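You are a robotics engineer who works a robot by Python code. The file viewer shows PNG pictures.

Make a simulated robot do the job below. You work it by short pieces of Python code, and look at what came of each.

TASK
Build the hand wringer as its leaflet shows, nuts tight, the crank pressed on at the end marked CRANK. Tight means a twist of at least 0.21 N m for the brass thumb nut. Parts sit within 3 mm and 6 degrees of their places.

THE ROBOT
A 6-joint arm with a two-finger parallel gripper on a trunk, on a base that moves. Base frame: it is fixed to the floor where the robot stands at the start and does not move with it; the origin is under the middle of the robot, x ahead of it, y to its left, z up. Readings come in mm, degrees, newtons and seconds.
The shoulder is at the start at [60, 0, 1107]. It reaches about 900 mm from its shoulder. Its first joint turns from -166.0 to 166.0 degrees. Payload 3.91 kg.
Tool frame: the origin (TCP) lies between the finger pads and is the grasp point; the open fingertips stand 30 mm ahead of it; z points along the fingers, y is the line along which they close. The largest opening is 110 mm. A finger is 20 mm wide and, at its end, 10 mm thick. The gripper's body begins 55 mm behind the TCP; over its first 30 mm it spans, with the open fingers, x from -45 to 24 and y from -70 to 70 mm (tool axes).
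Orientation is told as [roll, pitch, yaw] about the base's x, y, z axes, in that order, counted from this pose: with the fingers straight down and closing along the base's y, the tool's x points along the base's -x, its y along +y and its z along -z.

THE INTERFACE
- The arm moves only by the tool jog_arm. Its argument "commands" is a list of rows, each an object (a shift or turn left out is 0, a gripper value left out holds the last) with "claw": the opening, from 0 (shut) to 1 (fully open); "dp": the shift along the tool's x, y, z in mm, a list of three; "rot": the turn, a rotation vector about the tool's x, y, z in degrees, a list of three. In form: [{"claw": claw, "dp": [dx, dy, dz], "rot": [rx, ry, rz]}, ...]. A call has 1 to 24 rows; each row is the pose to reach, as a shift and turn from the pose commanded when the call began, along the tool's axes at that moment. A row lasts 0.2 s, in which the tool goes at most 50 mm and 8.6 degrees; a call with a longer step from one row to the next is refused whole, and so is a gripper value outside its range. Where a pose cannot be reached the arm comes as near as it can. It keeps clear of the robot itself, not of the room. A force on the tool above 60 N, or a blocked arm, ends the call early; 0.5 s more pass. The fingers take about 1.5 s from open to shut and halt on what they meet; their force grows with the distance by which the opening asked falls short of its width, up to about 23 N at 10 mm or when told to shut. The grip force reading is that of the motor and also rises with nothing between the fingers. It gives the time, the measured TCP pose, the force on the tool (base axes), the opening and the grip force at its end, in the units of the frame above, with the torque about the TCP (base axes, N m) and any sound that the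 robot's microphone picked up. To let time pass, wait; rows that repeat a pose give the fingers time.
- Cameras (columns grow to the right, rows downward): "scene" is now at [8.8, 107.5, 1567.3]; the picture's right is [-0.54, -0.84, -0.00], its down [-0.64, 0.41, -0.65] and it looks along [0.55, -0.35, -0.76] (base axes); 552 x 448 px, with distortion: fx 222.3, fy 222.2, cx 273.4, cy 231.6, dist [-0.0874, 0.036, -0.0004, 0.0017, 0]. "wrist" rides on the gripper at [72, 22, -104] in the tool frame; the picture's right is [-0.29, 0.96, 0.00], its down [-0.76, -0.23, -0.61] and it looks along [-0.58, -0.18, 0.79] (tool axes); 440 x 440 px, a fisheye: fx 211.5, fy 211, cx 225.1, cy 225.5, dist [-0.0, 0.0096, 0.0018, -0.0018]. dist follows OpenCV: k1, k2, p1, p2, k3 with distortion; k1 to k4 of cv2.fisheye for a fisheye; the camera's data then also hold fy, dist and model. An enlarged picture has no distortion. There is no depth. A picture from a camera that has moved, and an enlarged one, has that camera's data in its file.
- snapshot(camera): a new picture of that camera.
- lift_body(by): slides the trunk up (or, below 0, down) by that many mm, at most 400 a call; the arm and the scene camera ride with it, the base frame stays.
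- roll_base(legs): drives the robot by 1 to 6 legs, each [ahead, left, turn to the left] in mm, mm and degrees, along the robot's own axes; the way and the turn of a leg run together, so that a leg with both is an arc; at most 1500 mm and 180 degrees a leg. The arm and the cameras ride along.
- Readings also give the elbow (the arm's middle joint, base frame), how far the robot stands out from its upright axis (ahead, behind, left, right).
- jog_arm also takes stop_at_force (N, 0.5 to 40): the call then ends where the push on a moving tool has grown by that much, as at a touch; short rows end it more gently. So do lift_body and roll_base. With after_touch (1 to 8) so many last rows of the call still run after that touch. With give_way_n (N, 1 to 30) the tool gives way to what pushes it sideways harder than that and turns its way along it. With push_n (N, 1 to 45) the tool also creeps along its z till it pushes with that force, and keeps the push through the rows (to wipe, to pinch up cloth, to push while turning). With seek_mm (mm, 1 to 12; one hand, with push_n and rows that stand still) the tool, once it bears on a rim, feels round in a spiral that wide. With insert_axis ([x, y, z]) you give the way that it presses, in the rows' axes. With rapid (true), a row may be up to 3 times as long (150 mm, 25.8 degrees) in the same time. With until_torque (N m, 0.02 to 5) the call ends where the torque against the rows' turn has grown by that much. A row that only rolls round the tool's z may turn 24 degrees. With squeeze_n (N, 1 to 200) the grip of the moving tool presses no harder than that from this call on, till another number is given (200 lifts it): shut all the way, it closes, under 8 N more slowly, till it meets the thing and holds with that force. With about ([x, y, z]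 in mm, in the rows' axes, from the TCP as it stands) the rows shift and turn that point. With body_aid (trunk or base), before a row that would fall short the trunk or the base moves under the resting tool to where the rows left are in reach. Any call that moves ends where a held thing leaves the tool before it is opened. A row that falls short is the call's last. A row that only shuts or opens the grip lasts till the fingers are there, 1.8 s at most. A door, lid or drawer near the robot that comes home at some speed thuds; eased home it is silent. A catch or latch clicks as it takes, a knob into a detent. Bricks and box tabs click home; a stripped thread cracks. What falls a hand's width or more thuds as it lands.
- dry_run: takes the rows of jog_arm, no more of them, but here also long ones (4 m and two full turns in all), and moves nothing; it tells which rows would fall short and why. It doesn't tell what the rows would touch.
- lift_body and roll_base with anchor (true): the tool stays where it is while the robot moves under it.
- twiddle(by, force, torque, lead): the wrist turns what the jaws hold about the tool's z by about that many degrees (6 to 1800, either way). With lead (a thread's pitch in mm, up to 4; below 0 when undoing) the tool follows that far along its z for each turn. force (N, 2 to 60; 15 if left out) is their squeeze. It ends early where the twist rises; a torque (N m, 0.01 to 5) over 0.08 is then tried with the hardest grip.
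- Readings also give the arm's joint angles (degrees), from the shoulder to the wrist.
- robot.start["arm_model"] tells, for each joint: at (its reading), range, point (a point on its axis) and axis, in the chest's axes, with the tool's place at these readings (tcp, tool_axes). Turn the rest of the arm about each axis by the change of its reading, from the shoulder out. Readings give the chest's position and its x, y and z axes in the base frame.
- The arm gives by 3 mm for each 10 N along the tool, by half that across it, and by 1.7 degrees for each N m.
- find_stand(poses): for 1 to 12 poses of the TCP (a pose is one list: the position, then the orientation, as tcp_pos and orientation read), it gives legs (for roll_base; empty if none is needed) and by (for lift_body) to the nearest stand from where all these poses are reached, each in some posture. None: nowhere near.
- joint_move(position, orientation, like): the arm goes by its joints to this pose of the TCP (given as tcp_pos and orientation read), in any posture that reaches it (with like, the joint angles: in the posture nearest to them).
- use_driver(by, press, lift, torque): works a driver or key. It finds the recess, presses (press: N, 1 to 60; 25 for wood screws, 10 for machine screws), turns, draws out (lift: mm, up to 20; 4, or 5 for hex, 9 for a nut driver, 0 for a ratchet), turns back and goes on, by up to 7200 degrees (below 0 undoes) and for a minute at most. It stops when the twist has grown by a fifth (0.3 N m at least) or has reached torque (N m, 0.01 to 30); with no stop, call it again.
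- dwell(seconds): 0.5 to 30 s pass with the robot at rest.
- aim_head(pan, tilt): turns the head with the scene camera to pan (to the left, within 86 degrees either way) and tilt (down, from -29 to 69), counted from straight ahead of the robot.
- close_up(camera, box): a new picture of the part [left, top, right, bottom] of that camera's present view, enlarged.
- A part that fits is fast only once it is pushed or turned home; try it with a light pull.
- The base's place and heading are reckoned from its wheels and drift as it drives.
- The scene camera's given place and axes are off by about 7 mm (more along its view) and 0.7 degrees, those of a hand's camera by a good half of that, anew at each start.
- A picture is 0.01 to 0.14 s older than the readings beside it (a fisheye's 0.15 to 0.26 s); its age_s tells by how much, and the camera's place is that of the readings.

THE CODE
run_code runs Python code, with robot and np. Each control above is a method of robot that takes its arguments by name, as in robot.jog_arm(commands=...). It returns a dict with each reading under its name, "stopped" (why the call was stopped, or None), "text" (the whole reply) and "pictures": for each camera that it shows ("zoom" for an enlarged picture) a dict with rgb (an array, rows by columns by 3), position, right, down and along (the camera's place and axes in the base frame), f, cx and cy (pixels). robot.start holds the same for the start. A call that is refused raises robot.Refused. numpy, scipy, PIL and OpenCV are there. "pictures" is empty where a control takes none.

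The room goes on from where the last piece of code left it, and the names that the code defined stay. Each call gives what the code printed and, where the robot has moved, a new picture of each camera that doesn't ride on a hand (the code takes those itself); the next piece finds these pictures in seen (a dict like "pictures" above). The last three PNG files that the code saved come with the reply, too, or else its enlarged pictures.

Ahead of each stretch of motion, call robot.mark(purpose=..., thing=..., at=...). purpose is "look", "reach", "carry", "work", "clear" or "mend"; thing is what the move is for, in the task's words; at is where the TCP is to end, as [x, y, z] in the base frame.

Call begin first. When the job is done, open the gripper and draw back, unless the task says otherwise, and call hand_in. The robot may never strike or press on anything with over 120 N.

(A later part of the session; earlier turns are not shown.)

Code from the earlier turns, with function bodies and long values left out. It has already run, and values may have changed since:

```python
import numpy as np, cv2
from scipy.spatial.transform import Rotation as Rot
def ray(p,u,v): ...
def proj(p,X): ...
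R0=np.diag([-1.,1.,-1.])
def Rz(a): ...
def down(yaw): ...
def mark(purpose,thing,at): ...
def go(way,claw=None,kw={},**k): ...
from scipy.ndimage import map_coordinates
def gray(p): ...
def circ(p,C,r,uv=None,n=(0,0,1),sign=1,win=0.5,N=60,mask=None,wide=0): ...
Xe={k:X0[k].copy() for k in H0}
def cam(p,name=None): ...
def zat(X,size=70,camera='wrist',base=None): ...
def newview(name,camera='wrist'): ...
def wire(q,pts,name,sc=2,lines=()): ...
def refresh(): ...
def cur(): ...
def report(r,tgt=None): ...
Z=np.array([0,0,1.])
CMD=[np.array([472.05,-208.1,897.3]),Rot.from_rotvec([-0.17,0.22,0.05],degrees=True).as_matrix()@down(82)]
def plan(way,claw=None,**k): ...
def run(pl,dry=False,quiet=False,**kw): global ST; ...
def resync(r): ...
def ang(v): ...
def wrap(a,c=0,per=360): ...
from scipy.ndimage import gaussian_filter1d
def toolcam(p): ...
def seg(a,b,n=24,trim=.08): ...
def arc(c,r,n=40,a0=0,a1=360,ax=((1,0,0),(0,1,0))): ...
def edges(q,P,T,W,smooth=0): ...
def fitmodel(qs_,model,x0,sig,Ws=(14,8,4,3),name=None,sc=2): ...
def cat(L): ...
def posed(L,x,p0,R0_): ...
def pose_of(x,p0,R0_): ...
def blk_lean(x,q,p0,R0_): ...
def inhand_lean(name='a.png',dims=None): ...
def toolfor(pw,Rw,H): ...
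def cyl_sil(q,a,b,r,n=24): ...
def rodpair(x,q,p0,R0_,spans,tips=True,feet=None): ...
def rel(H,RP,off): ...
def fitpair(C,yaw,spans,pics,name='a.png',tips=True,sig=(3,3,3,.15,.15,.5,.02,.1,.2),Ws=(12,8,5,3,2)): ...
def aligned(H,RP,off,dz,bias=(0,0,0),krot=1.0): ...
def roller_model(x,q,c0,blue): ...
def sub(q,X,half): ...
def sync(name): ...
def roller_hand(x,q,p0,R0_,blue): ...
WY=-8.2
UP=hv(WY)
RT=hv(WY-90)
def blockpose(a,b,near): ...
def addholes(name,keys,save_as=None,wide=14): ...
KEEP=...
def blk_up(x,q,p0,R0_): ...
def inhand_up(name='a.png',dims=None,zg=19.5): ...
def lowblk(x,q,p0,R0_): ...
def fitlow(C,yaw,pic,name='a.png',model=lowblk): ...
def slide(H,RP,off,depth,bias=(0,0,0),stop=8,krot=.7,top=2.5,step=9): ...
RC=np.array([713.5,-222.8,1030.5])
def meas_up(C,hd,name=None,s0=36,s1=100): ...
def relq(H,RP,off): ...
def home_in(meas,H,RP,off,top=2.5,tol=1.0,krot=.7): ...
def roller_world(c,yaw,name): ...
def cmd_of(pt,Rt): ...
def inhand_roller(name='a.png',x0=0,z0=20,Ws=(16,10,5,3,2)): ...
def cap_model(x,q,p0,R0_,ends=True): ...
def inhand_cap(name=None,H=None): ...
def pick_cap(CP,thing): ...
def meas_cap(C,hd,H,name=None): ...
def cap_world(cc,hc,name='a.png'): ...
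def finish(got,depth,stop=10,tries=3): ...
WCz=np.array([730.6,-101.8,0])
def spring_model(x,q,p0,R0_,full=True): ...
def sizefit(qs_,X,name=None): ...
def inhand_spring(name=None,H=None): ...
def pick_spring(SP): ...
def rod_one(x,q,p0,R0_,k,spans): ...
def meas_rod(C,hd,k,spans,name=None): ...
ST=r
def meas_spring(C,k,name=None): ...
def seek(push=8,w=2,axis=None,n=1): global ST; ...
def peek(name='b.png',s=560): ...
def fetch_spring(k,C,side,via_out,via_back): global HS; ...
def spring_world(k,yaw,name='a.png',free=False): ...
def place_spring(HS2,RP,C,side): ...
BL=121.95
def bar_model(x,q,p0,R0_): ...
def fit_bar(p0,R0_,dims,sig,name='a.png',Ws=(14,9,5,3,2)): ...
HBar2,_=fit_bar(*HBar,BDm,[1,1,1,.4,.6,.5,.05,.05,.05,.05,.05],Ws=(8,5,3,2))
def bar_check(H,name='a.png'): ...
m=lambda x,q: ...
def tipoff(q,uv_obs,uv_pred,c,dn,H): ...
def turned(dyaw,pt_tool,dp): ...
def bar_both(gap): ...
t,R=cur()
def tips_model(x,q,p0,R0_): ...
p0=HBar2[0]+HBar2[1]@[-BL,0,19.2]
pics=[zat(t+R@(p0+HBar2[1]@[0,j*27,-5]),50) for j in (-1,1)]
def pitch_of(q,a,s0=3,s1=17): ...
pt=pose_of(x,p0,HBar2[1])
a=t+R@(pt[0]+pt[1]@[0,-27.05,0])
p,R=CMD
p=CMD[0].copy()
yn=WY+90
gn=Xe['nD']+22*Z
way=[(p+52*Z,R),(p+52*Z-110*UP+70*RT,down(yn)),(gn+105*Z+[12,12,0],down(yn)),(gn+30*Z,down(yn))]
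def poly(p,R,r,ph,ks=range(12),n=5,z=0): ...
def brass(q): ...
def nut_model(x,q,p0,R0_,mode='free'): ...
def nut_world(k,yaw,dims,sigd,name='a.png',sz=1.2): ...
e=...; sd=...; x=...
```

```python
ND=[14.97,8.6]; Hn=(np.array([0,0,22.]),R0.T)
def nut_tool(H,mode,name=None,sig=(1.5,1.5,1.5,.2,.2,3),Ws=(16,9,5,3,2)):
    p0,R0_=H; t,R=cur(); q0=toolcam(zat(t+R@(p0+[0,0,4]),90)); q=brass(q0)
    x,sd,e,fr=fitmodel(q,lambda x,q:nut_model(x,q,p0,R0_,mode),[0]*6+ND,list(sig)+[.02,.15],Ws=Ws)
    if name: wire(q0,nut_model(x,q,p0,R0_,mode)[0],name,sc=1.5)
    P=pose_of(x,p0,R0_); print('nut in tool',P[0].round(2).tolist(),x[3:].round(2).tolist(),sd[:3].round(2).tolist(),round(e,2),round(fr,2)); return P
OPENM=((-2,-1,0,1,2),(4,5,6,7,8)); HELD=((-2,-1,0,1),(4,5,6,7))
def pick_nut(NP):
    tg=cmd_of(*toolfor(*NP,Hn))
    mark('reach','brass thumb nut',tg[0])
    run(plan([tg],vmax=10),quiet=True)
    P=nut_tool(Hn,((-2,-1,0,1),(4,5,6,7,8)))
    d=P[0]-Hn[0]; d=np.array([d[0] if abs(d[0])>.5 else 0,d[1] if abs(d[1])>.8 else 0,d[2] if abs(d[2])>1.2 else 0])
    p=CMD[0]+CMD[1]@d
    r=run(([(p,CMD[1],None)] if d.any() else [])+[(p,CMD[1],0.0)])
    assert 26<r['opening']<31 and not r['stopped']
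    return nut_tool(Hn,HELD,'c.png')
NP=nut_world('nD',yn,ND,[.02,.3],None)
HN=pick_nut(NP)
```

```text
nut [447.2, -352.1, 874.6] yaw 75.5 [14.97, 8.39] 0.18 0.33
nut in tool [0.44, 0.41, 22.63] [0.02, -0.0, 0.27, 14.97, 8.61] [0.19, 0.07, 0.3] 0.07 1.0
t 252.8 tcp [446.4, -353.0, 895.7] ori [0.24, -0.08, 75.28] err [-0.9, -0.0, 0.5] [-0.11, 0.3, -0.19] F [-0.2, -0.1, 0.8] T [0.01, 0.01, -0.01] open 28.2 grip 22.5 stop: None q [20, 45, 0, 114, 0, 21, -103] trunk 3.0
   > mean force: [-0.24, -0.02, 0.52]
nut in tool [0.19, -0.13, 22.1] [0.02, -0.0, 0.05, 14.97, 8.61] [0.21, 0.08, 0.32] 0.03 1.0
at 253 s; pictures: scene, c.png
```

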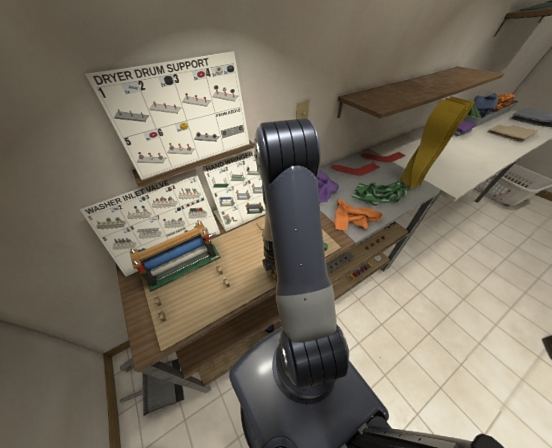

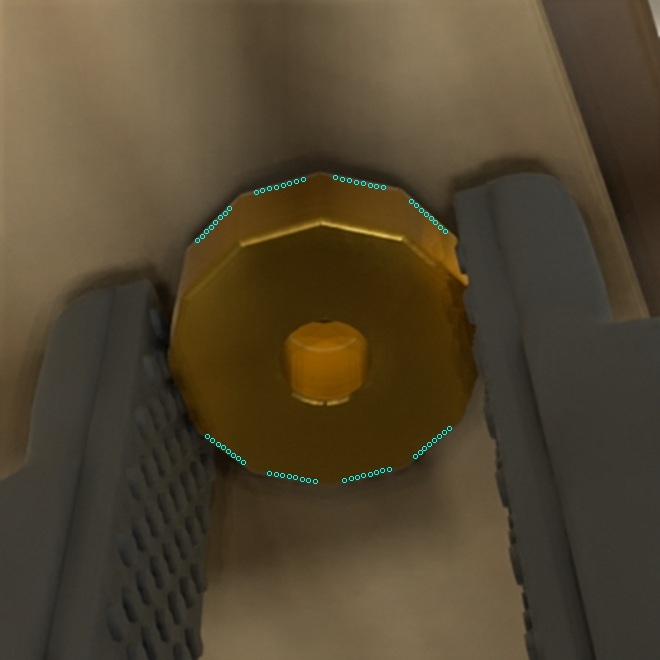

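```python
hd=WY+90; NH=14
def carry_nut(HN,C,side,vias):
    hov=toolfor(C+side*27*UP+(NH+6)*Z,Rz(hd),(HN[0],R0.T))
    mark('carry','brass thumb nut',hov[0]-8*Z)
    g=CMD[0].copy(); u=(g-hov[0])*[1,1,0]; u/=np.linalg.norm(u)
    way=[(g+85*Z,CMD[1])]+[(np.array(v,float),hov[1]) for v in vias]+[(hov[0]+18*Z+25*u,hov[1]),hov]
    n=len(way); go(way,vmax=[30]+[45]*(n-2)+[9],rad=[45]+[70]*(n-3)+[20])
carry_nut(HN,RC,-1,[[540,-300,1075]])
peek('b.png',660)
t,R=cur(); pz=zat(RC-12*Z,150); q=toolcam(pz); p0=R.T@(RC-t); R0_=R.T@Rz(hd)
def cross_lines(p0,R0_,z=-18.3): return [p0+np.array([[-11.6,-37.6,z],[11.6,-37.6,z],[11.6,37.6,z],[-11.6,37.6,z],[-11.6,-37.6,z]])@R0_.T]+[arc(p0+R0_@[0,j*27.05,0],3,30,0,372,ax=(R0_[:,0],R0_[:,1]))[0] for j in (-1,1)]
wire(q,[],'a.png',sc=2.3,lines=cross_lines(p0,R0_))
```

```text
t 256.8 tcp [687.3, -219.4, 1073.1] ori [-0.17, 0.26, 81.78] err [0.6, -0.7, 0.5] [-0.29, -0.14, -0.02] F [0.5, 0.3, 0.0] T [-0.01, 0.0, -0.05] open 28.2 grip 23.4 stop: None q [-6, 43, 0, 69, 0, 68, -84] trunk 3.0
at 257 s; pictures: scene, b.png, a.png
```

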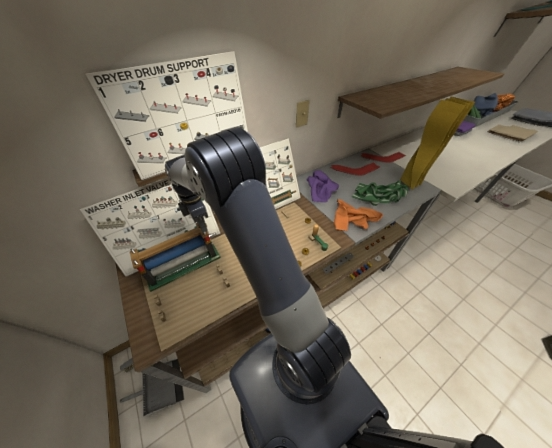

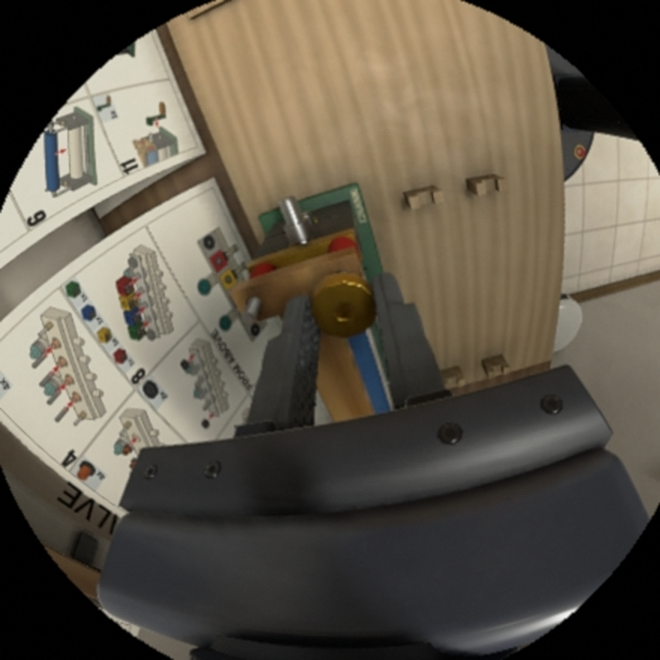

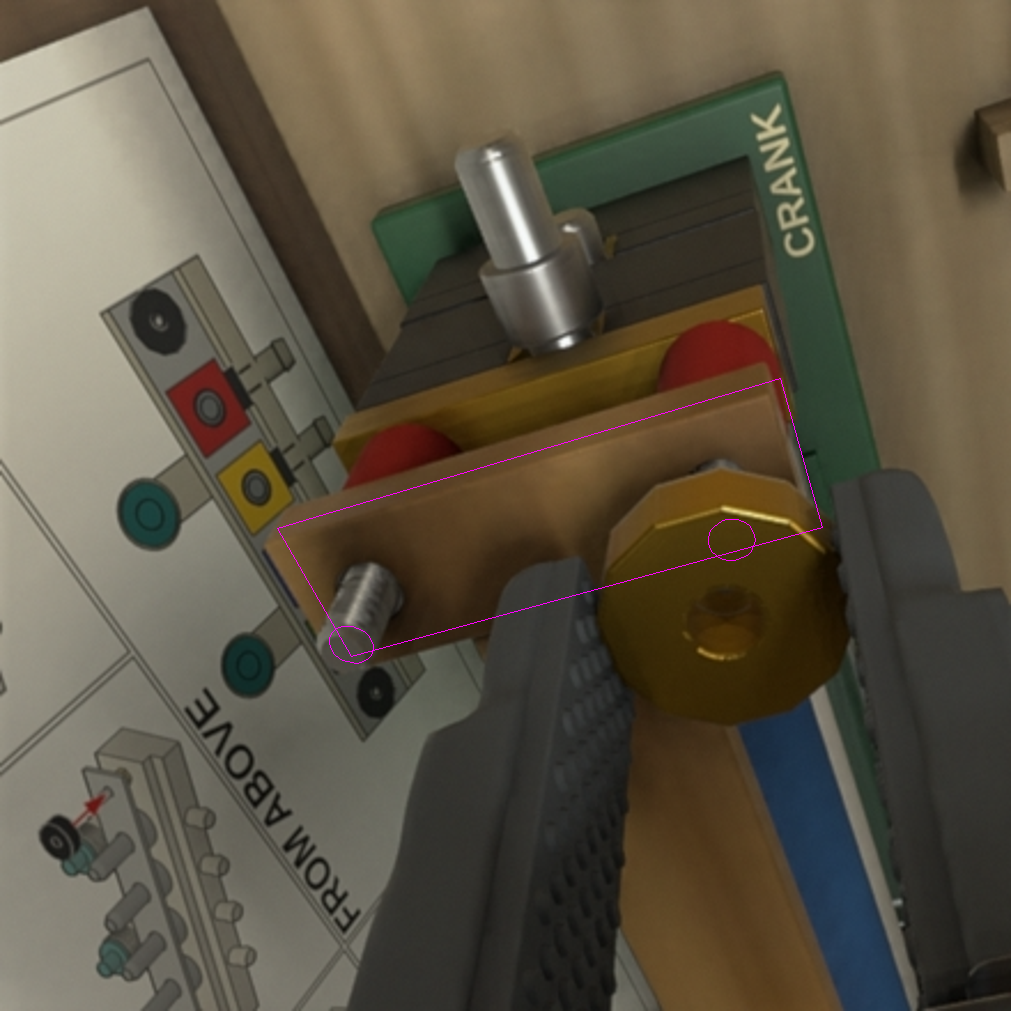

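```python
def end_model(x,q,p0,R0_,k,other_nut):
    p,R=pose_of(x,p0,R0_); dx,dy,zt=x[6:9]; W=lambda a,b,c: p+R@[a+dx,b+dy,c+zt]; E=[]
    E.append(seg(W(-11.85,-37,-11.8),W(-11.85,37,-11.8),40)); E.append(seg(W(-11.6,-37,0),W(-11.6,37 if not other_nut else 37,0),30) if not other_nut else seg(W(-11.6,k*-5,0),W(-11.6,k*37,0),20))
    cy=(R0_.T@(np.array(q['position'])-p0))[1]
    for j in (-1,1):
        if j!=k and other_nut: continue
        zz=-11.8 if j*cy>38 else -.2
        E.append(seg(W(-11,j*37.85,zz),W(0 if j==k else 5,j*37.85,zz),10,0))
    a=p+R@[0,-k*27.05,0]
    E.append(arc(a,2.98,30,ax=(R[:,0],R[:,1])))
    if other_nut:
        E+=[arc(a+other_nut*R[:,2],14.72,30,100,260,ax=(R[:,0],R[:,1]))] if False else []
    else: E+=cyl_sil(q,a-3*R[:,2],a-15*R[:,2],3.93,14)
    return cat(E)
def meas_end(C,k,other_nut=0,name='a.png'):
    t,R=cur(); p0=R.T@(C-t); R0_=R.T@Rz(hd); pics=[zat(C-14*Z,120),zat(C-8*Z+Rz(hd)@[0,-k*27,0],56)]
    qs_=[toolcam(p) for p in pics]; m=lambda x,q:end_model(x,q,p0,R0_,k,other_nut)
    sig=np.array([3,3,1.5,.12,.12,.2,.7,.7,.3]); x0=np.r_[np.zeros(8),-18.3]
    # coarse search on the shift first
    best=None; q=qs_[0]; g=gray(q); gs=np.sqrt(g+4); Gx=cv2.Sobel(gs,cv2.CV_32F,1,0); Gy=cv2.Sobel(gs,cv2.CV_32F,0,1)
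    for a in np.arange(-4,4.1,.33):
        for b in np.arange(-4,4.1,.33):
            y=x0.copy(); y[:2]=a,b; P,T=m(y,q); uv=proj(q,P); tt=proj(q,P+.05*T)-uv; tt/=np.linalg.norm(tt,axis=1)[:,None]; u=np.clip(uv.round().astype(int),0,g.shape[0]-1)
            s=np.sqrt(np.sqrt(((Gx[u[:,1],u[:,0]]*tt[:,1,None]-Gy[u[:,1],u[:,0]]*tt[:,0,None])**2).sum(1))).mean()
            if best is None or s>best[0]: best=(s,y)
    p0=pose_of(best[1],p0,R0_)[0]
    x,sd,e,fr=fitmodel(qs_,m,x0,sig,Ws=(7,5,3,2),name=name)
    print('end',best[1][:2],x.round(2).tolist(),sd[:3].round(2).tolist(),round(e,2),round(fr,2)); p,Rr=pose_of(x,p0,R0_); return p+Rr@[0,k*27.05,0],Rr
RP=meas_end(RC,1); HN2=(HN[0],R0.T); rel(HN2,RP,[0,0,-NH])
```

```text
end [ 1.9 -2.7] [-1.96, 1.96, 2.16, -0.07, -0.01, 0.24, 1.06, -1.13, -18.05] [0.18, 0.17, 0.32] 0.2 1.0
part vs rods [-0.59, -0.12, 4.41] [-0.1, 0.28, -0.27]
at 257 s; pictures: a.png
```

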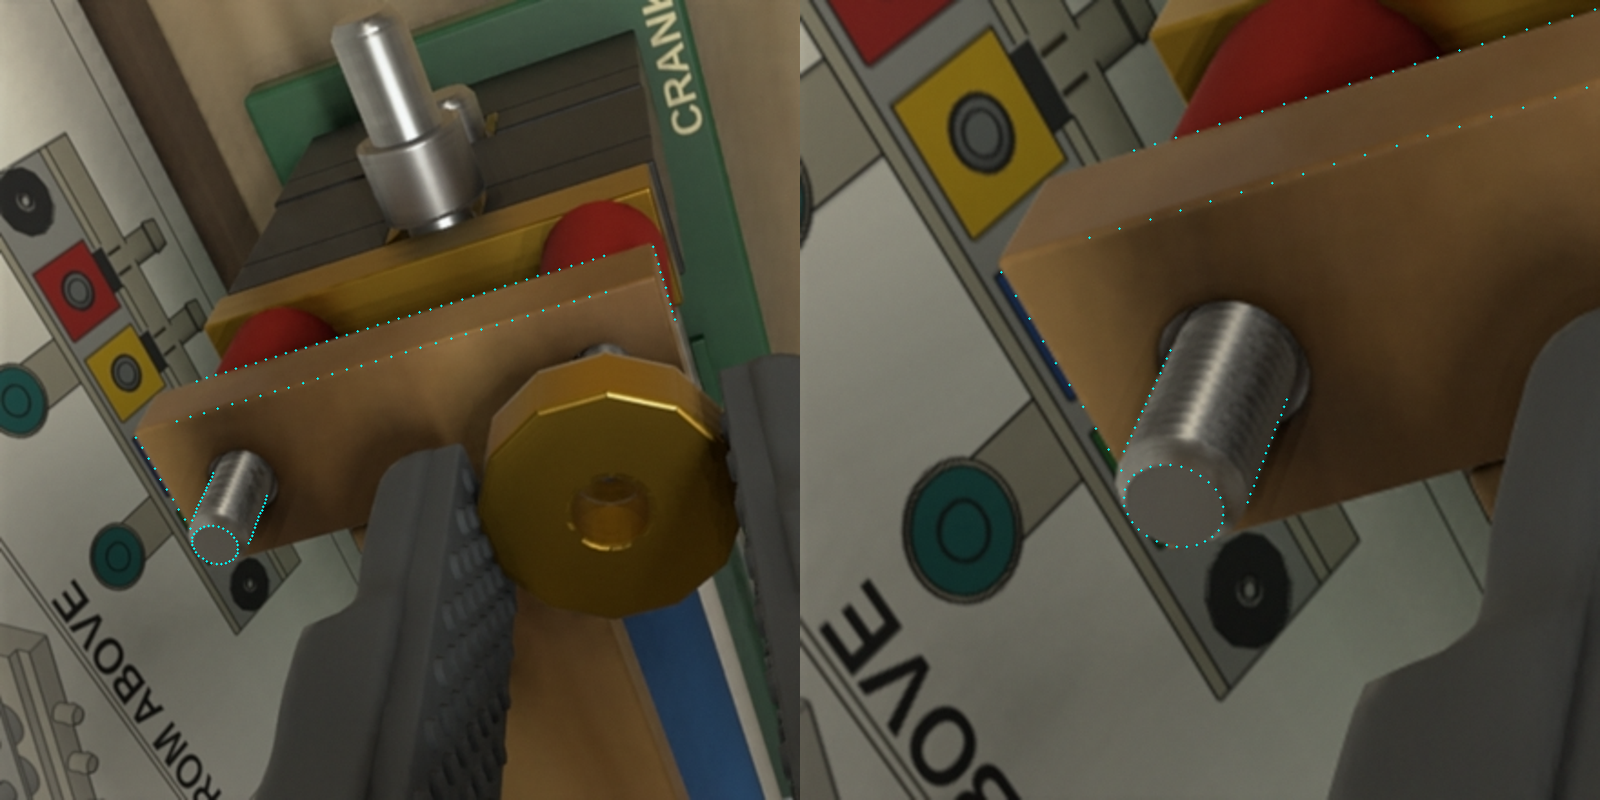

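```python
def set_nut(H,RP,maxd=9,stop=4):
    d0=relq(H,RP,[0,0,-NH])[2]; z0=cur()[0][2]
    zs=[z for z in np.arange(3.5,-maxd-.1,-1.25) if z<d0-.4]
    Hs=(H[0],RP[1]@Rot.from_rotvec(Rot.from_matrix(RP[1].T@H[1]).as_rotvec()*[1,1,0]).as_matrix())
    r=run([(*aligned(Hs,RP,[0,0,-NH],z,krot=.8),None) for z in zs],stop_at_force=stop)
    print('sunk %.1f'%(z0-cur()[0][2]-d0)); return r
r=set_nut(HN2,RP)
RP=meas_end(RC,1); HN3=nut_tool(HN,HELD,'c.png'); rel((HN3[0],R0.T),RP,[0,0,-NH])
```

```text
t 259.4 tcp [687.4, -217.7, 1058.1] ori [0.41, -0.05, 81.6] err [0.8, 0.5, -1.1] [-0.13, 0.35, -0.2] F [-1.4, 1.3, 0.6] T [0.02, 0.01, 0.01] open 28.2 grip 22.8 stop: None q [-6, 45, 0, 69, 0, 67, -84] trunk 3.0
sunk 10.6
end [ 1.6 -0.4] [-1.16, 1.4, -0.26, -0.03, 0.1, 0.04, 1.19, -1.51, -17.93] [0.18, 0.17, 0.3] 0.24 0.98
nut in tool [0.34, 0.07, 21.62] [0.01, 0.01, 0.27, 14.97, 8.6] [0.21, 0.08, 0.32] 0.16 1.0
part vs rods [0.62, -1.2, -7.74] [0.44, -0.15, -0.24]
at 259 s; pictures: scene, a.png, c.png
```

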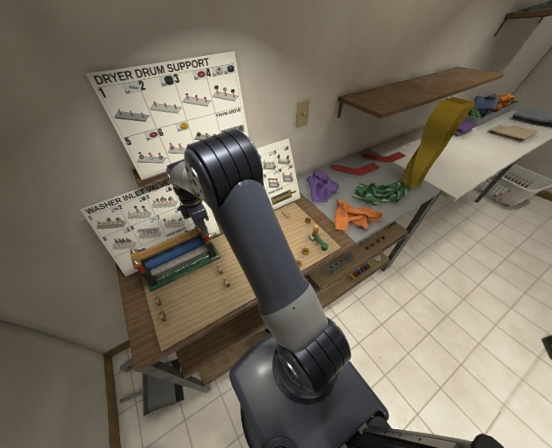

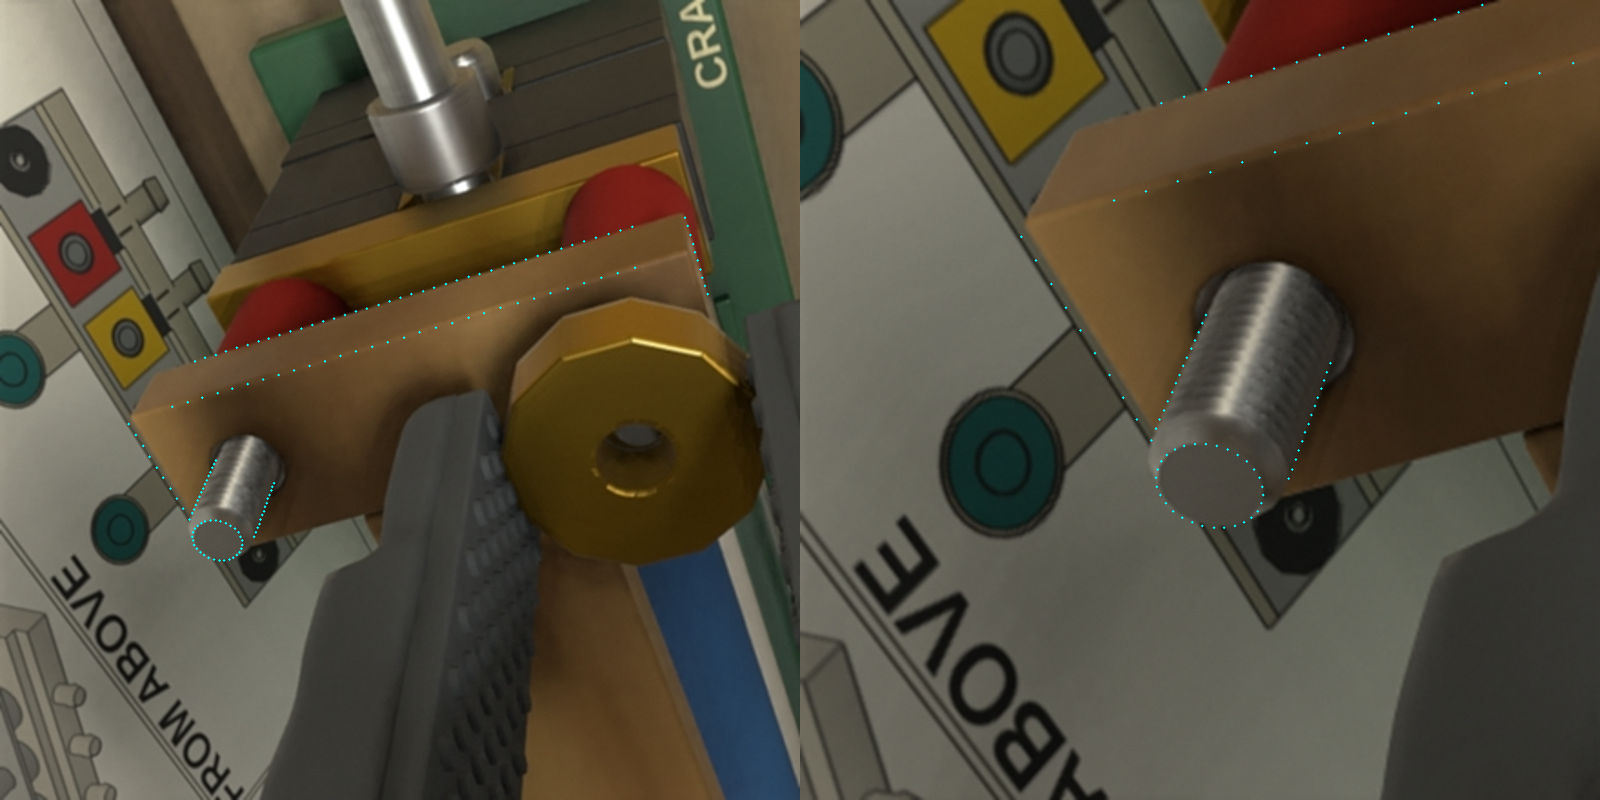

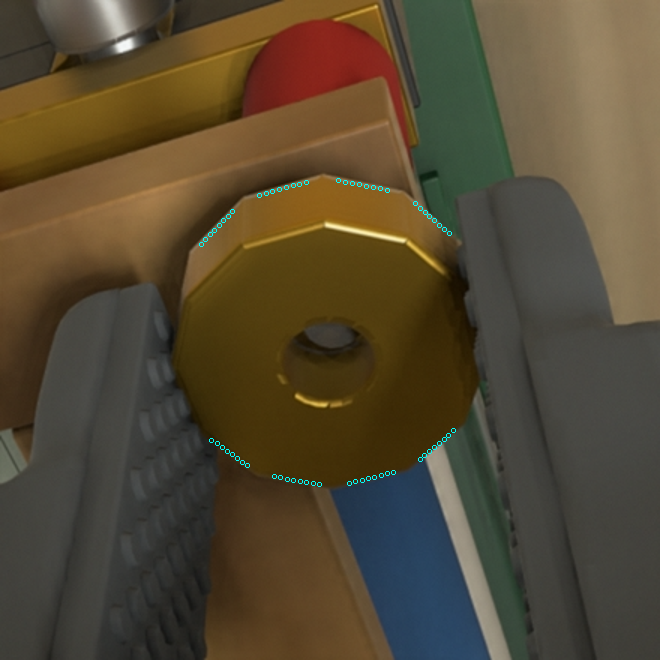

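```python
p,R=CMD; z0=cur()[0][2]; d=np.array([-0.5,0.2,0])
r=run([(p+d-z*Z,R,None) for z in np.arange(1,13,1.25)],stop_at_force=4); print('travel',z0-cur()[0][2])
RP=meas_end(RC,1); HN3=nut_tool(HN,HELD,'c.png'); rel((HN3[0],R0.T),RP,[0,0,-NH])
wire(cam(zat(RC-27*UP-5*Z,40,'scene')),[],'b.png',sc=1.5)
```

```text
t 261.3 tcp [687.7, -218.3, 1052.7] ori [0.28, 0.07, 81.65] err [1.5, -0.3, 5.8] [-0.26, 0.23, -0.15] F [0.2, -0.7, 0.0] T [-0.05, -0.06, 0.0] open 28.2 grip 23.0 stop: stopped in row 7: the force on the tool changed by as much as was asked; the commanded pose now lies on the row's line, as far along as the tool got q [-6, 45, 0, 70, 0, 66, -84] trunk 3.0
   > stopped in row 7: the force on the tool changed by as much as was asked; the commanded pose now lies on the row's line, as far along as the tool got
travel 5.398314918976439
end [ 1.3 -1.7] [-1.2, 1.27, 0.47, -0.03, 0.14, 0.02, 1.15, -1.06, -17.99] [0.18, 0.18, 0.29] 0.28 1.0
nut in tool [0.33, 0.09, 21.72] [0.01, 0.01, -0.13, 14.97, 8.59] [0.21, 0.08, 0.32] 0.15 1.0
part vs rods [0.36, -0.13, -13.96] [0.3, -0.07, -0.17]
at 261 s; pictures: scene, a.png, c.png, b.png
```

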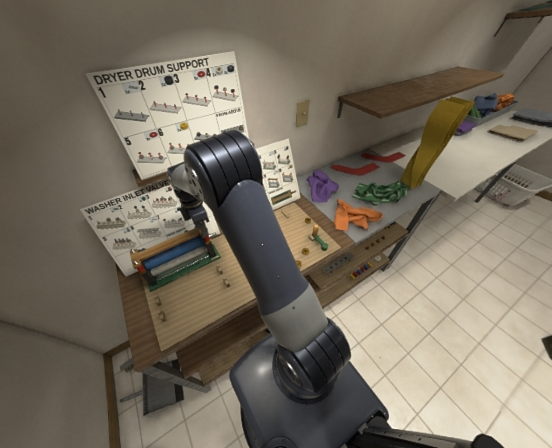

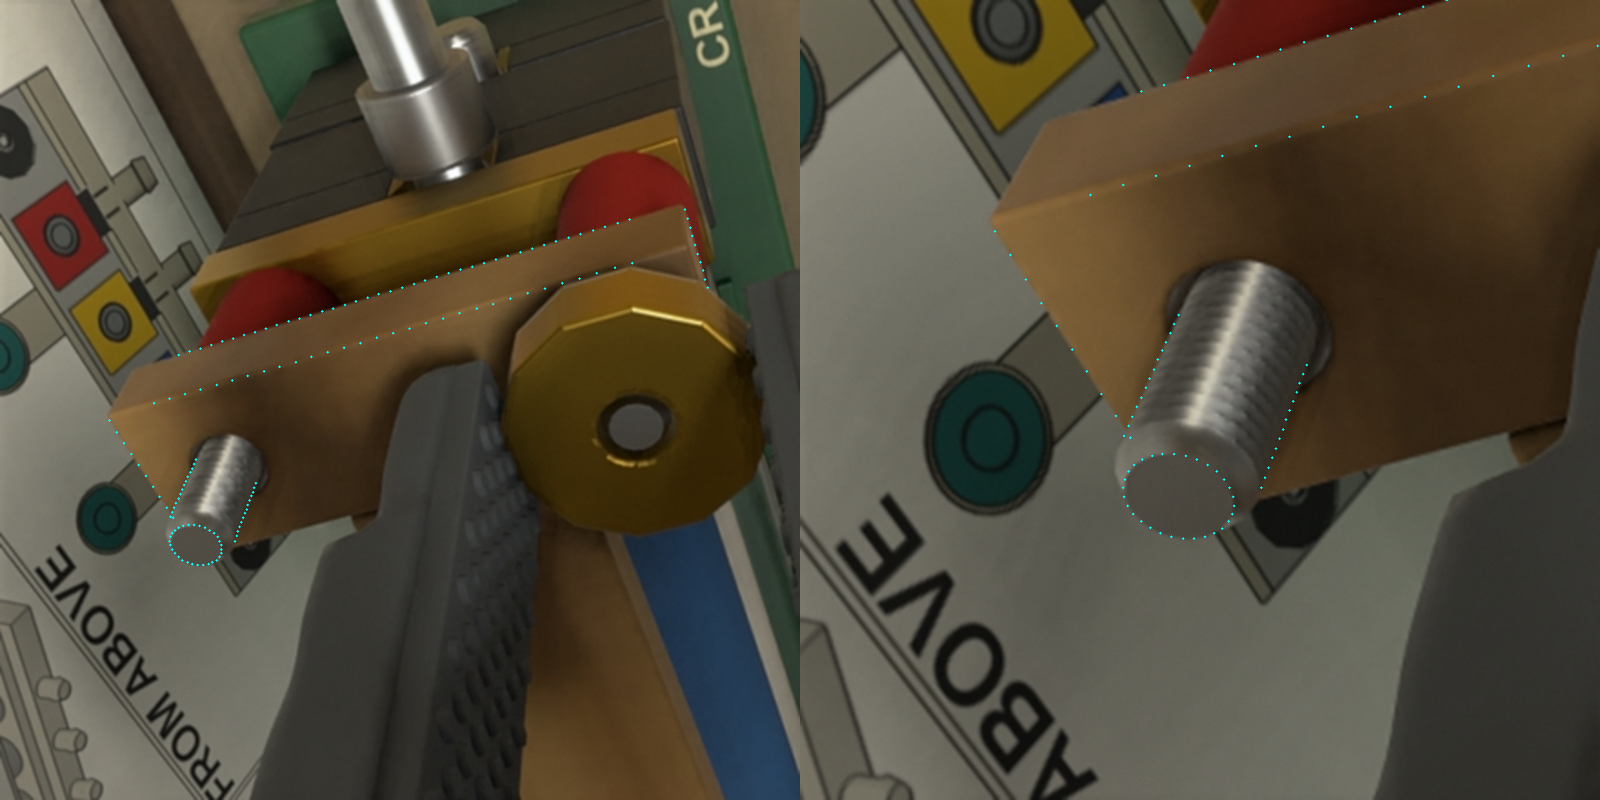

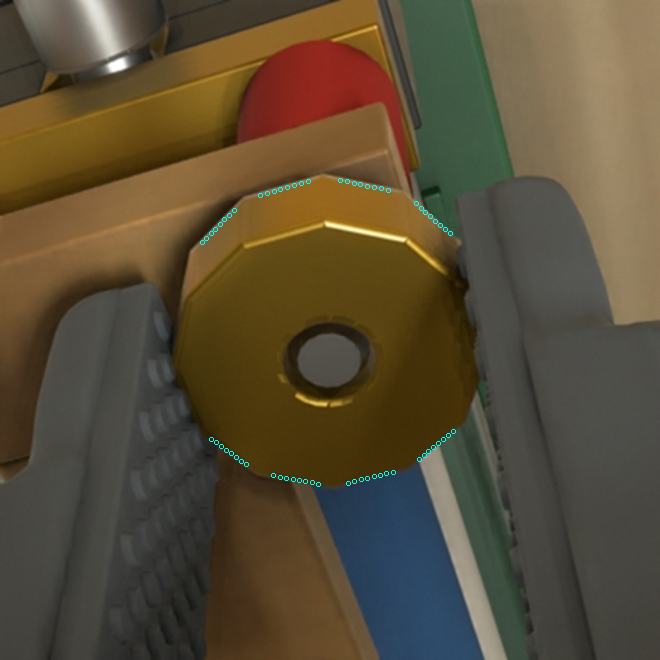

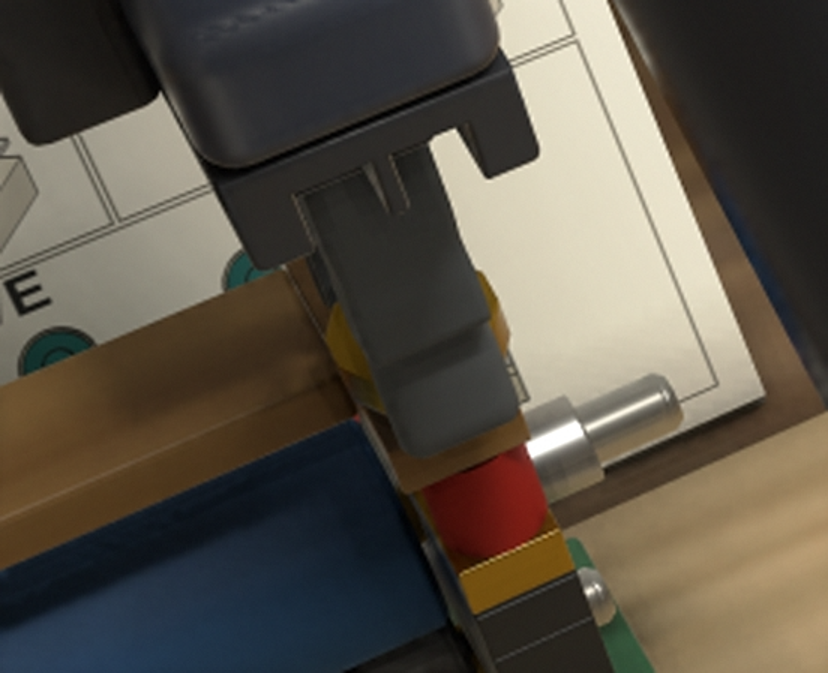

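```python
def twid(by=1800,torque=0.3,lead=1.25,force=15):
    global ST
    z0=cur()[0]
    r=robot.twiddle(by=by,force=force,torque=torque,lead=lead); ST=r; refresh(); report(r); resync(r); print('tool moved',cur()[0]-z0); return r
mark('work','brass thumb nut',CMD[0]-4*Z)
r=twid()
peek('b.png',660)
t,R=cur(); wire(toolcam(zat(t+R@[0,0,26],90)),[],'a.png',sc=1.8)
```

```text
t 319.7 tcp [688.1, -218.7, 1048.8] ori [-0.6, 0.29, -149.13] F [-0.3, 0.5, -0.7] T [-0.01, -0.02, 0.02] open 44.5 grip 0.0 stop: None q [-5, 45, 0, 70, 1, 65, 146] trunk 3.0
   > mean force: [0.05, -0.1, -0.37]
   > fingers rolled: 1130.0
   > strokes: 7
tool moved [ 0.5 -0.4 -3.9]
at 320 s; pictures: scene, b.png, a.png
```

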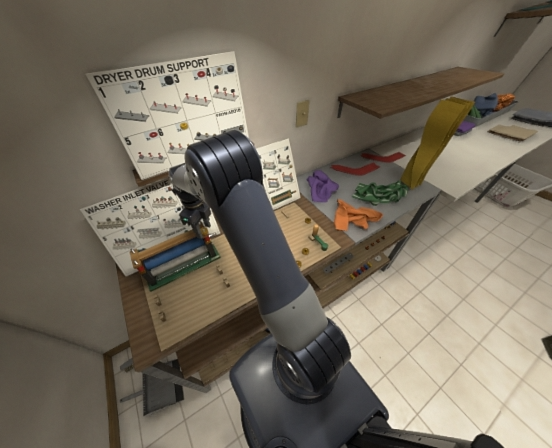

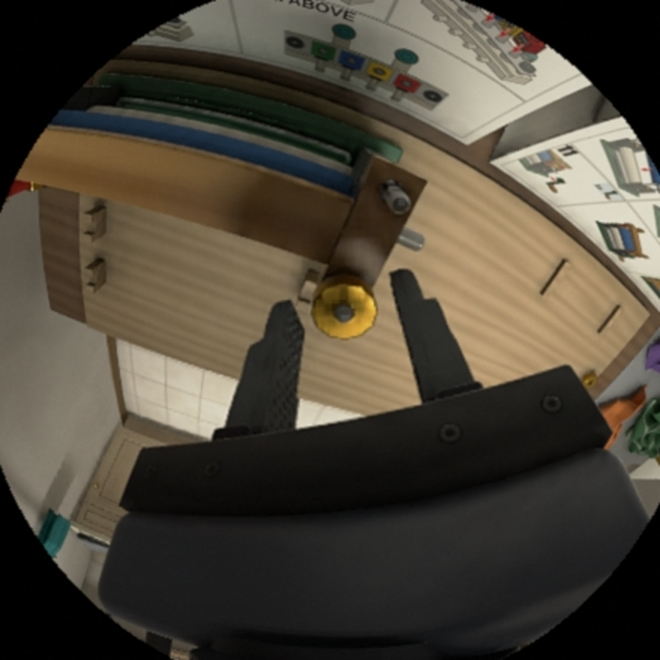

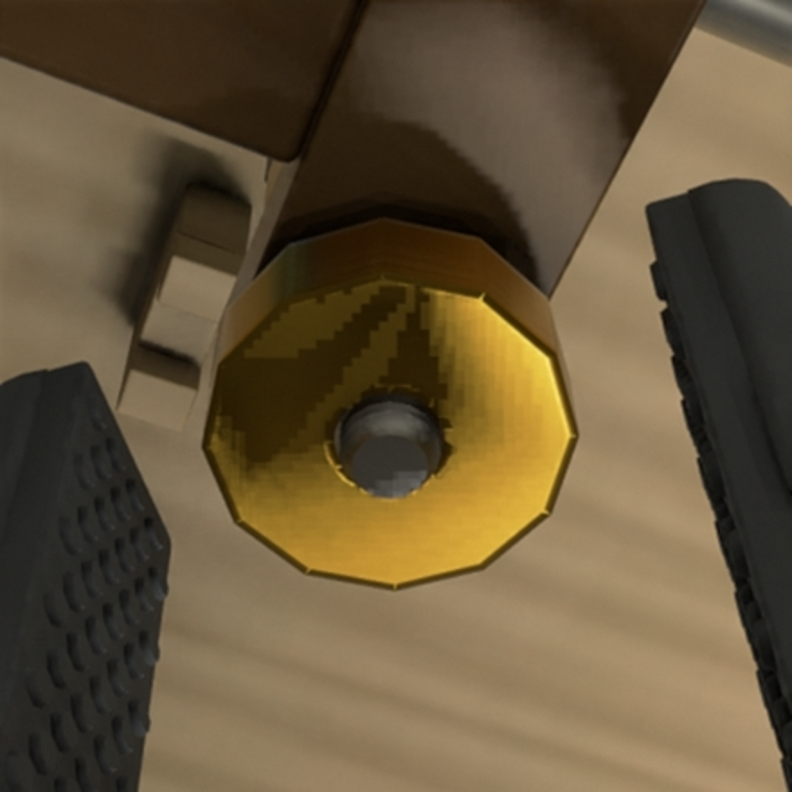

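```python
print(r['text']); print({k:v for k,v in r.items() if k not in ('text','pictures')})
wire(cam(zat(RC-27*UP-12*Z,36,'scene')),[],'b.png',sc=1.5)
```

```text
time_s: 319.7
tcp_pos: [688.4, -218.6, 1049.5]
orientation: [-0.6, 0.3, -149.1]
force: [-0.3, 0.5, -0.7]
mean force: [0.05, -0.1, -0.37]
wrist_torque: [-0.01, -0.02, 0.02]
opening: 44.5
grasp_force: 0.0
joint angles: [-5.3, 45.1, 0.0, 69.8, 0.8, 65.0, 146.5]
elbow: [395.0, -211.2, 1424.7]
trunk travel left (down, up): [-587.0, 3.0]
robot x, y, heading: [97.0, -194.6, -7.7]
stands out: [682.0, 296.0, 296.0, 296.0]
chest position: [100.1, -191.1, 1147.2]
chest axes: [[0.9912, -0.1326, -0.001], [0.1326, 0.9912, -0.0006], [0.0011, 0.0004, 1.0]]
head pan, tilt: [-32.8, 49.5]
fingers rolled: 1130.0
strokes: 7
{'stopped': None, 'time_s': 319.7, 'tcp_pos': [688.4, -218.6, 1049.5], 'orientation': [-0.6, 0.3, -149.1], 'force': [-0.3, 0.5, -0.7], 'mean force': [0.05, -0.1, -0.37], 'wrist_torque': [-0.01, -0.02, 0.02], 'opening': 44.5, 'grasp_force': 0.0, 'joint angles': [-5.3, 45.1, 0.0, 69.8, 0.8, 65.0, 146.5], 'elbow': [395.0, -211.2, 1424.7], 'trunk travel left (down, up)': [-587.0, 3.0], 'robot x, y, heading': [97.0, -194.6, -7.7], 'stands out': [682.0, 296.0, 296.0, 296.0], 'chest position': [100.1, -191.1, 1147.2], 'chest axes': [[0.9912, -0.1326, -0.001], [0.1326, 0.9912, -0.0006], [0.0011, 0.0004, 1.0]], 'head pan, tilt': [-32.8, 49.5], 'fingers rolled': 1130.0, 'strokes': 7}
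at 320 s; pictures: b.png
```

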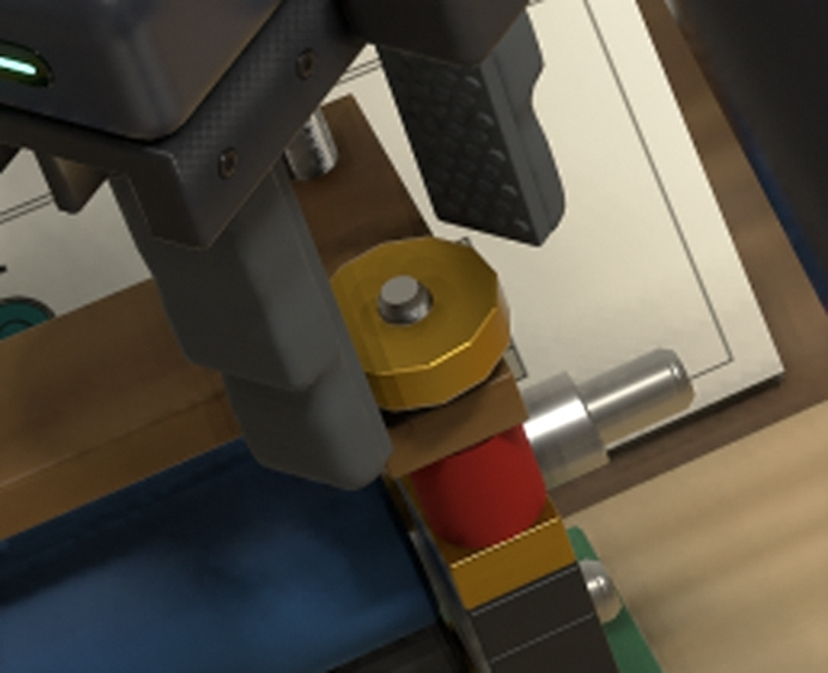

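```python
import inspect
print(ST['text'])
peek('a.png',140)
```

```text
time_s: 319.7
tcp_pos: [688.4, -218.6, 1049.5]
orientation: [-0.6, 0.3, -149.1]
force: [-0.3, 0.5, -0.7]
mean force: [0.05, -0.1, -0.37]
wrist_torque: [-0.01, -0.02, 0.02]
opening: 44.5
grasp_force: 0.0
joint angles: [-5.3, 45.1, 0.0, 69.8, 0.8, 65.0, 146.5]
elbow: [395.0, -211.2, 1424.7]
trunk travel left (down, up): [-587.0, 3.0]
robot x, y, heading: [97.0, -194.6, -7.7]
stands out: [682.0, 296.0, 296.0, 296.0]
chest position: [100.1, -191.1, 1147.2]
chest axes: [[0.9912, -0.1326, -0.001], [0.1326, 0.9912, -0.0006], [0.0011, 0.0004, 1.0]]
head pan, tilt: [-32.8, 49.5]
fingers rolled: 1130.0
strokes: 7
at 320 s; pictures: a.png
```

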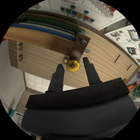

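```python
mark('work','brass thumb nut',cur()[0])
r=twid(); print(r['text']); print({k:v for k,v in r.items() if k not in('pictures','text')})
q=zat(RC-27*UP-10*Z,70); wire(q,np.array([RC-27*UP]),'a.png',sc=1.2)
```

```text
t 385.4 tcp [687.1, -218.6, 1048.2] ori [-0.3, 1.1, -147.71] F [-0.5, -0.3, 0.7] T [-0.02, -0.02, 0.01] open 45.1 grip 0.0 stop: None q [-5, 45, 0, 71, 1, 64, 145] trunk 3.0
   > mean force: [0.03, 0.01, -0.11]
   > fingers rolled: 1080.0
   > strokes: 7
tool moved [-1.   0.1 -0.5]
time_s: 385.4
tcp_pos: [687.4, -219.3, 1048.8]
orientation: [-0.3, 1.2, -147.7]
force: [-0.5, -0.3, 0.7]
mean force: [0.03, 0.01, -0.11]
wrist_torque: [-0.02, -0.02, 0.01]
opening: 45.1
grasp_force: 0.0
joint angles: [-5.3, 44.8, 0.0, 70.7, 1.0, 63.8, 144.9]
elbow: [392.9, -207.5, 1425.6]
trunk travel left (down, up): [-587.0, 3.0]
robot x, y, heading: [97.0, -194.6, -7.7]
stands out: [680.0, 296.0, 296.0, 296.0]
chest position: [100.1, -191.1, 1147.2]
chest axes: [[0.9912, -0.1326, -0.001], [0.1326, 0.9912, -0.0006], [0.0011, 0.0004, 1.0]]
head pan, tilt: [-32.8, 49.5]
fingers rolled: 1080.0
strokes: 7
{'stopped': None, 'time_s': 385.4, 'tcp_pos': [687.4, -219.3, 1048.8], 'orientation': [-0.3, 1.2, -147.7], 'force': [-0.5, -0.3, 0.7], 'mean force': [0.03, 0.01, -0.11], 'wrist_torque': [-0.02, -0.02, 0.01], 'opening': 45.1, 'grasp_force': 0.0, 'joint angles': [-5.3, 44.8, 0.0, 70.7, 1.0, 63.8, 144.9], 'elbow': [392.9, -207.5, 1425.6], 'trunk travel left (down, up)': [-587.0, 3.0], 'robot x, y, heading': [97.0, -194.6, -7.7], 'stands out': [680.0, 296.0, 296.0, 296.0], 'chest position': [100.1, -191.1, 1147.2], 'chest axes': [[0.9912, -0.1326, -0.001], [0.1326, 0.9912, -0.0006], [0.0011, 0.0004, 1.0]], 'head pan, tilt': [-32.8, 49.5], 'fingers rolled': 1080.0, 'strokes': 7}
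at 385 s; pictures: scene, a.png
```

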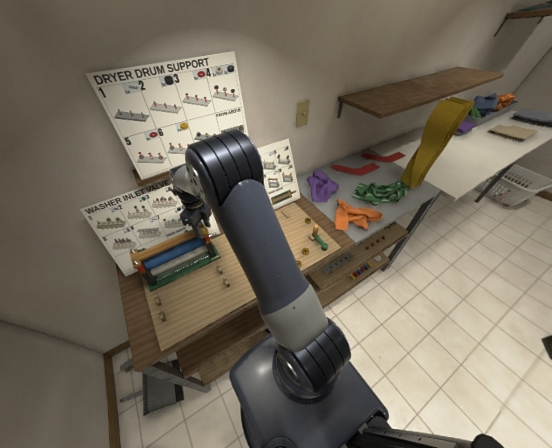

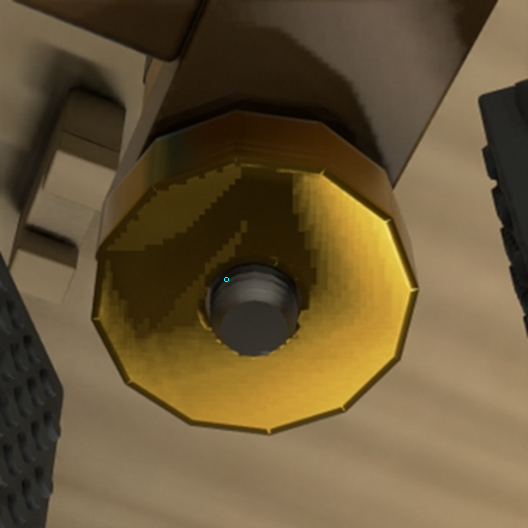

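```python
print(Hn,HN,R0)
q=zat(RC-14*Z,170); wire(q,np.array([RC-27*UP]),'a.png',sc=1.4)
q=zat(WCz+980*Z,420,'scene'); wire(q,np.array([RC-27*UP]),'b.png',sc=1.6)
```

```text
(array([ 0.,  0., 22.]), array([[-1.,  0.,  0.],
       [ 0.,  1.,  0.],
       [ 0.,  0., -1.]])) (array([ 0.2, -0.1, 22.1]), array([[-1.,  0.,  0.],
       [ 0.,  1., -0.],
       [-0., -0., -1.]])) [[-1.  0.  0.]
 [ 0.  1.  0.]
 [ 0.  0. -1.]]
at 385 s; pictures: a.png, b.png
```

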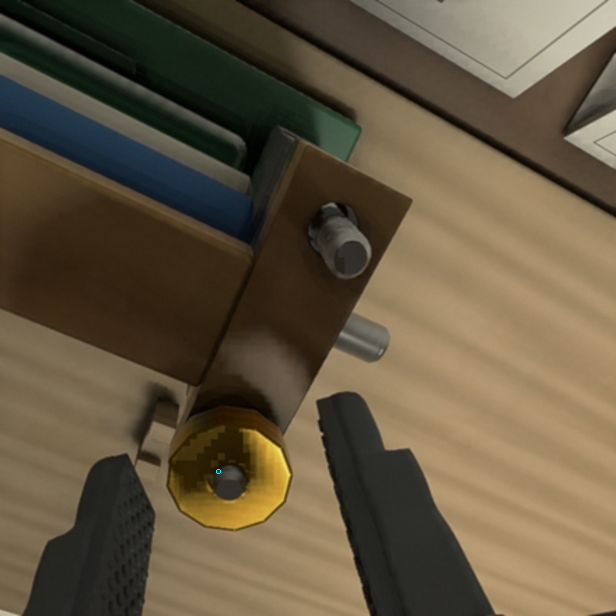

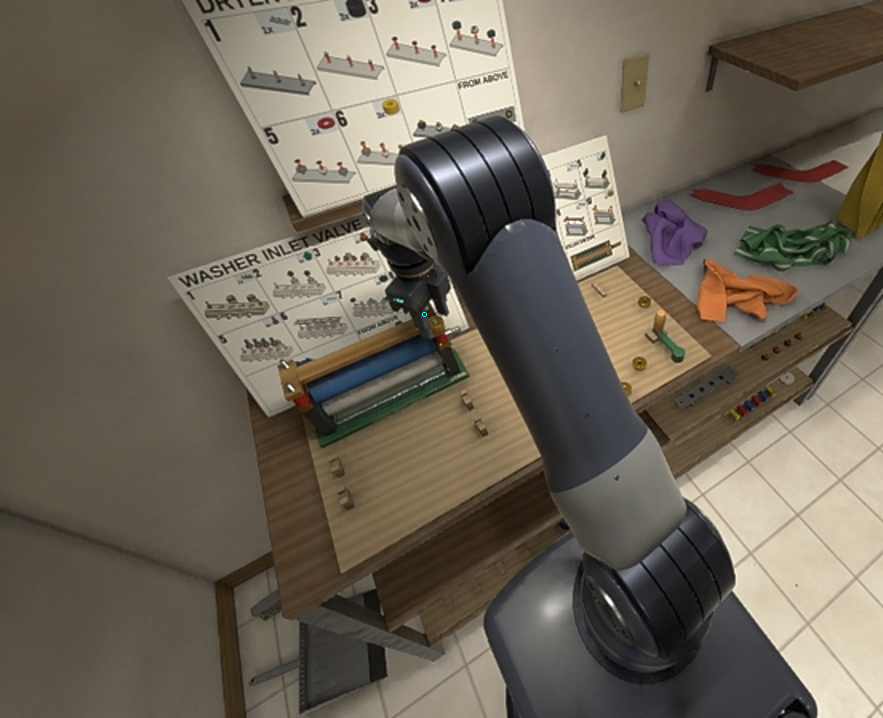

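```python
t,R=cur()
A=RC-27*UP
q0=toolcam(zat(A-6*Z,60))
print(q0['position'], R.T@(A-t))
# click-based: find top ring and rod tip
im=wire(q0,[], 'a.png', sc=2)
q1=toolcam(zat(RC+27*UP-8*Z,50)); wire(q1,[],'b.png',sc=2)
print(im.size)
```

```text
[ 73.3  19.5 -96.2] [-0.8  0.2 17.7]
(880, 880)
at 385 s; pictures: a.png, b.png
```

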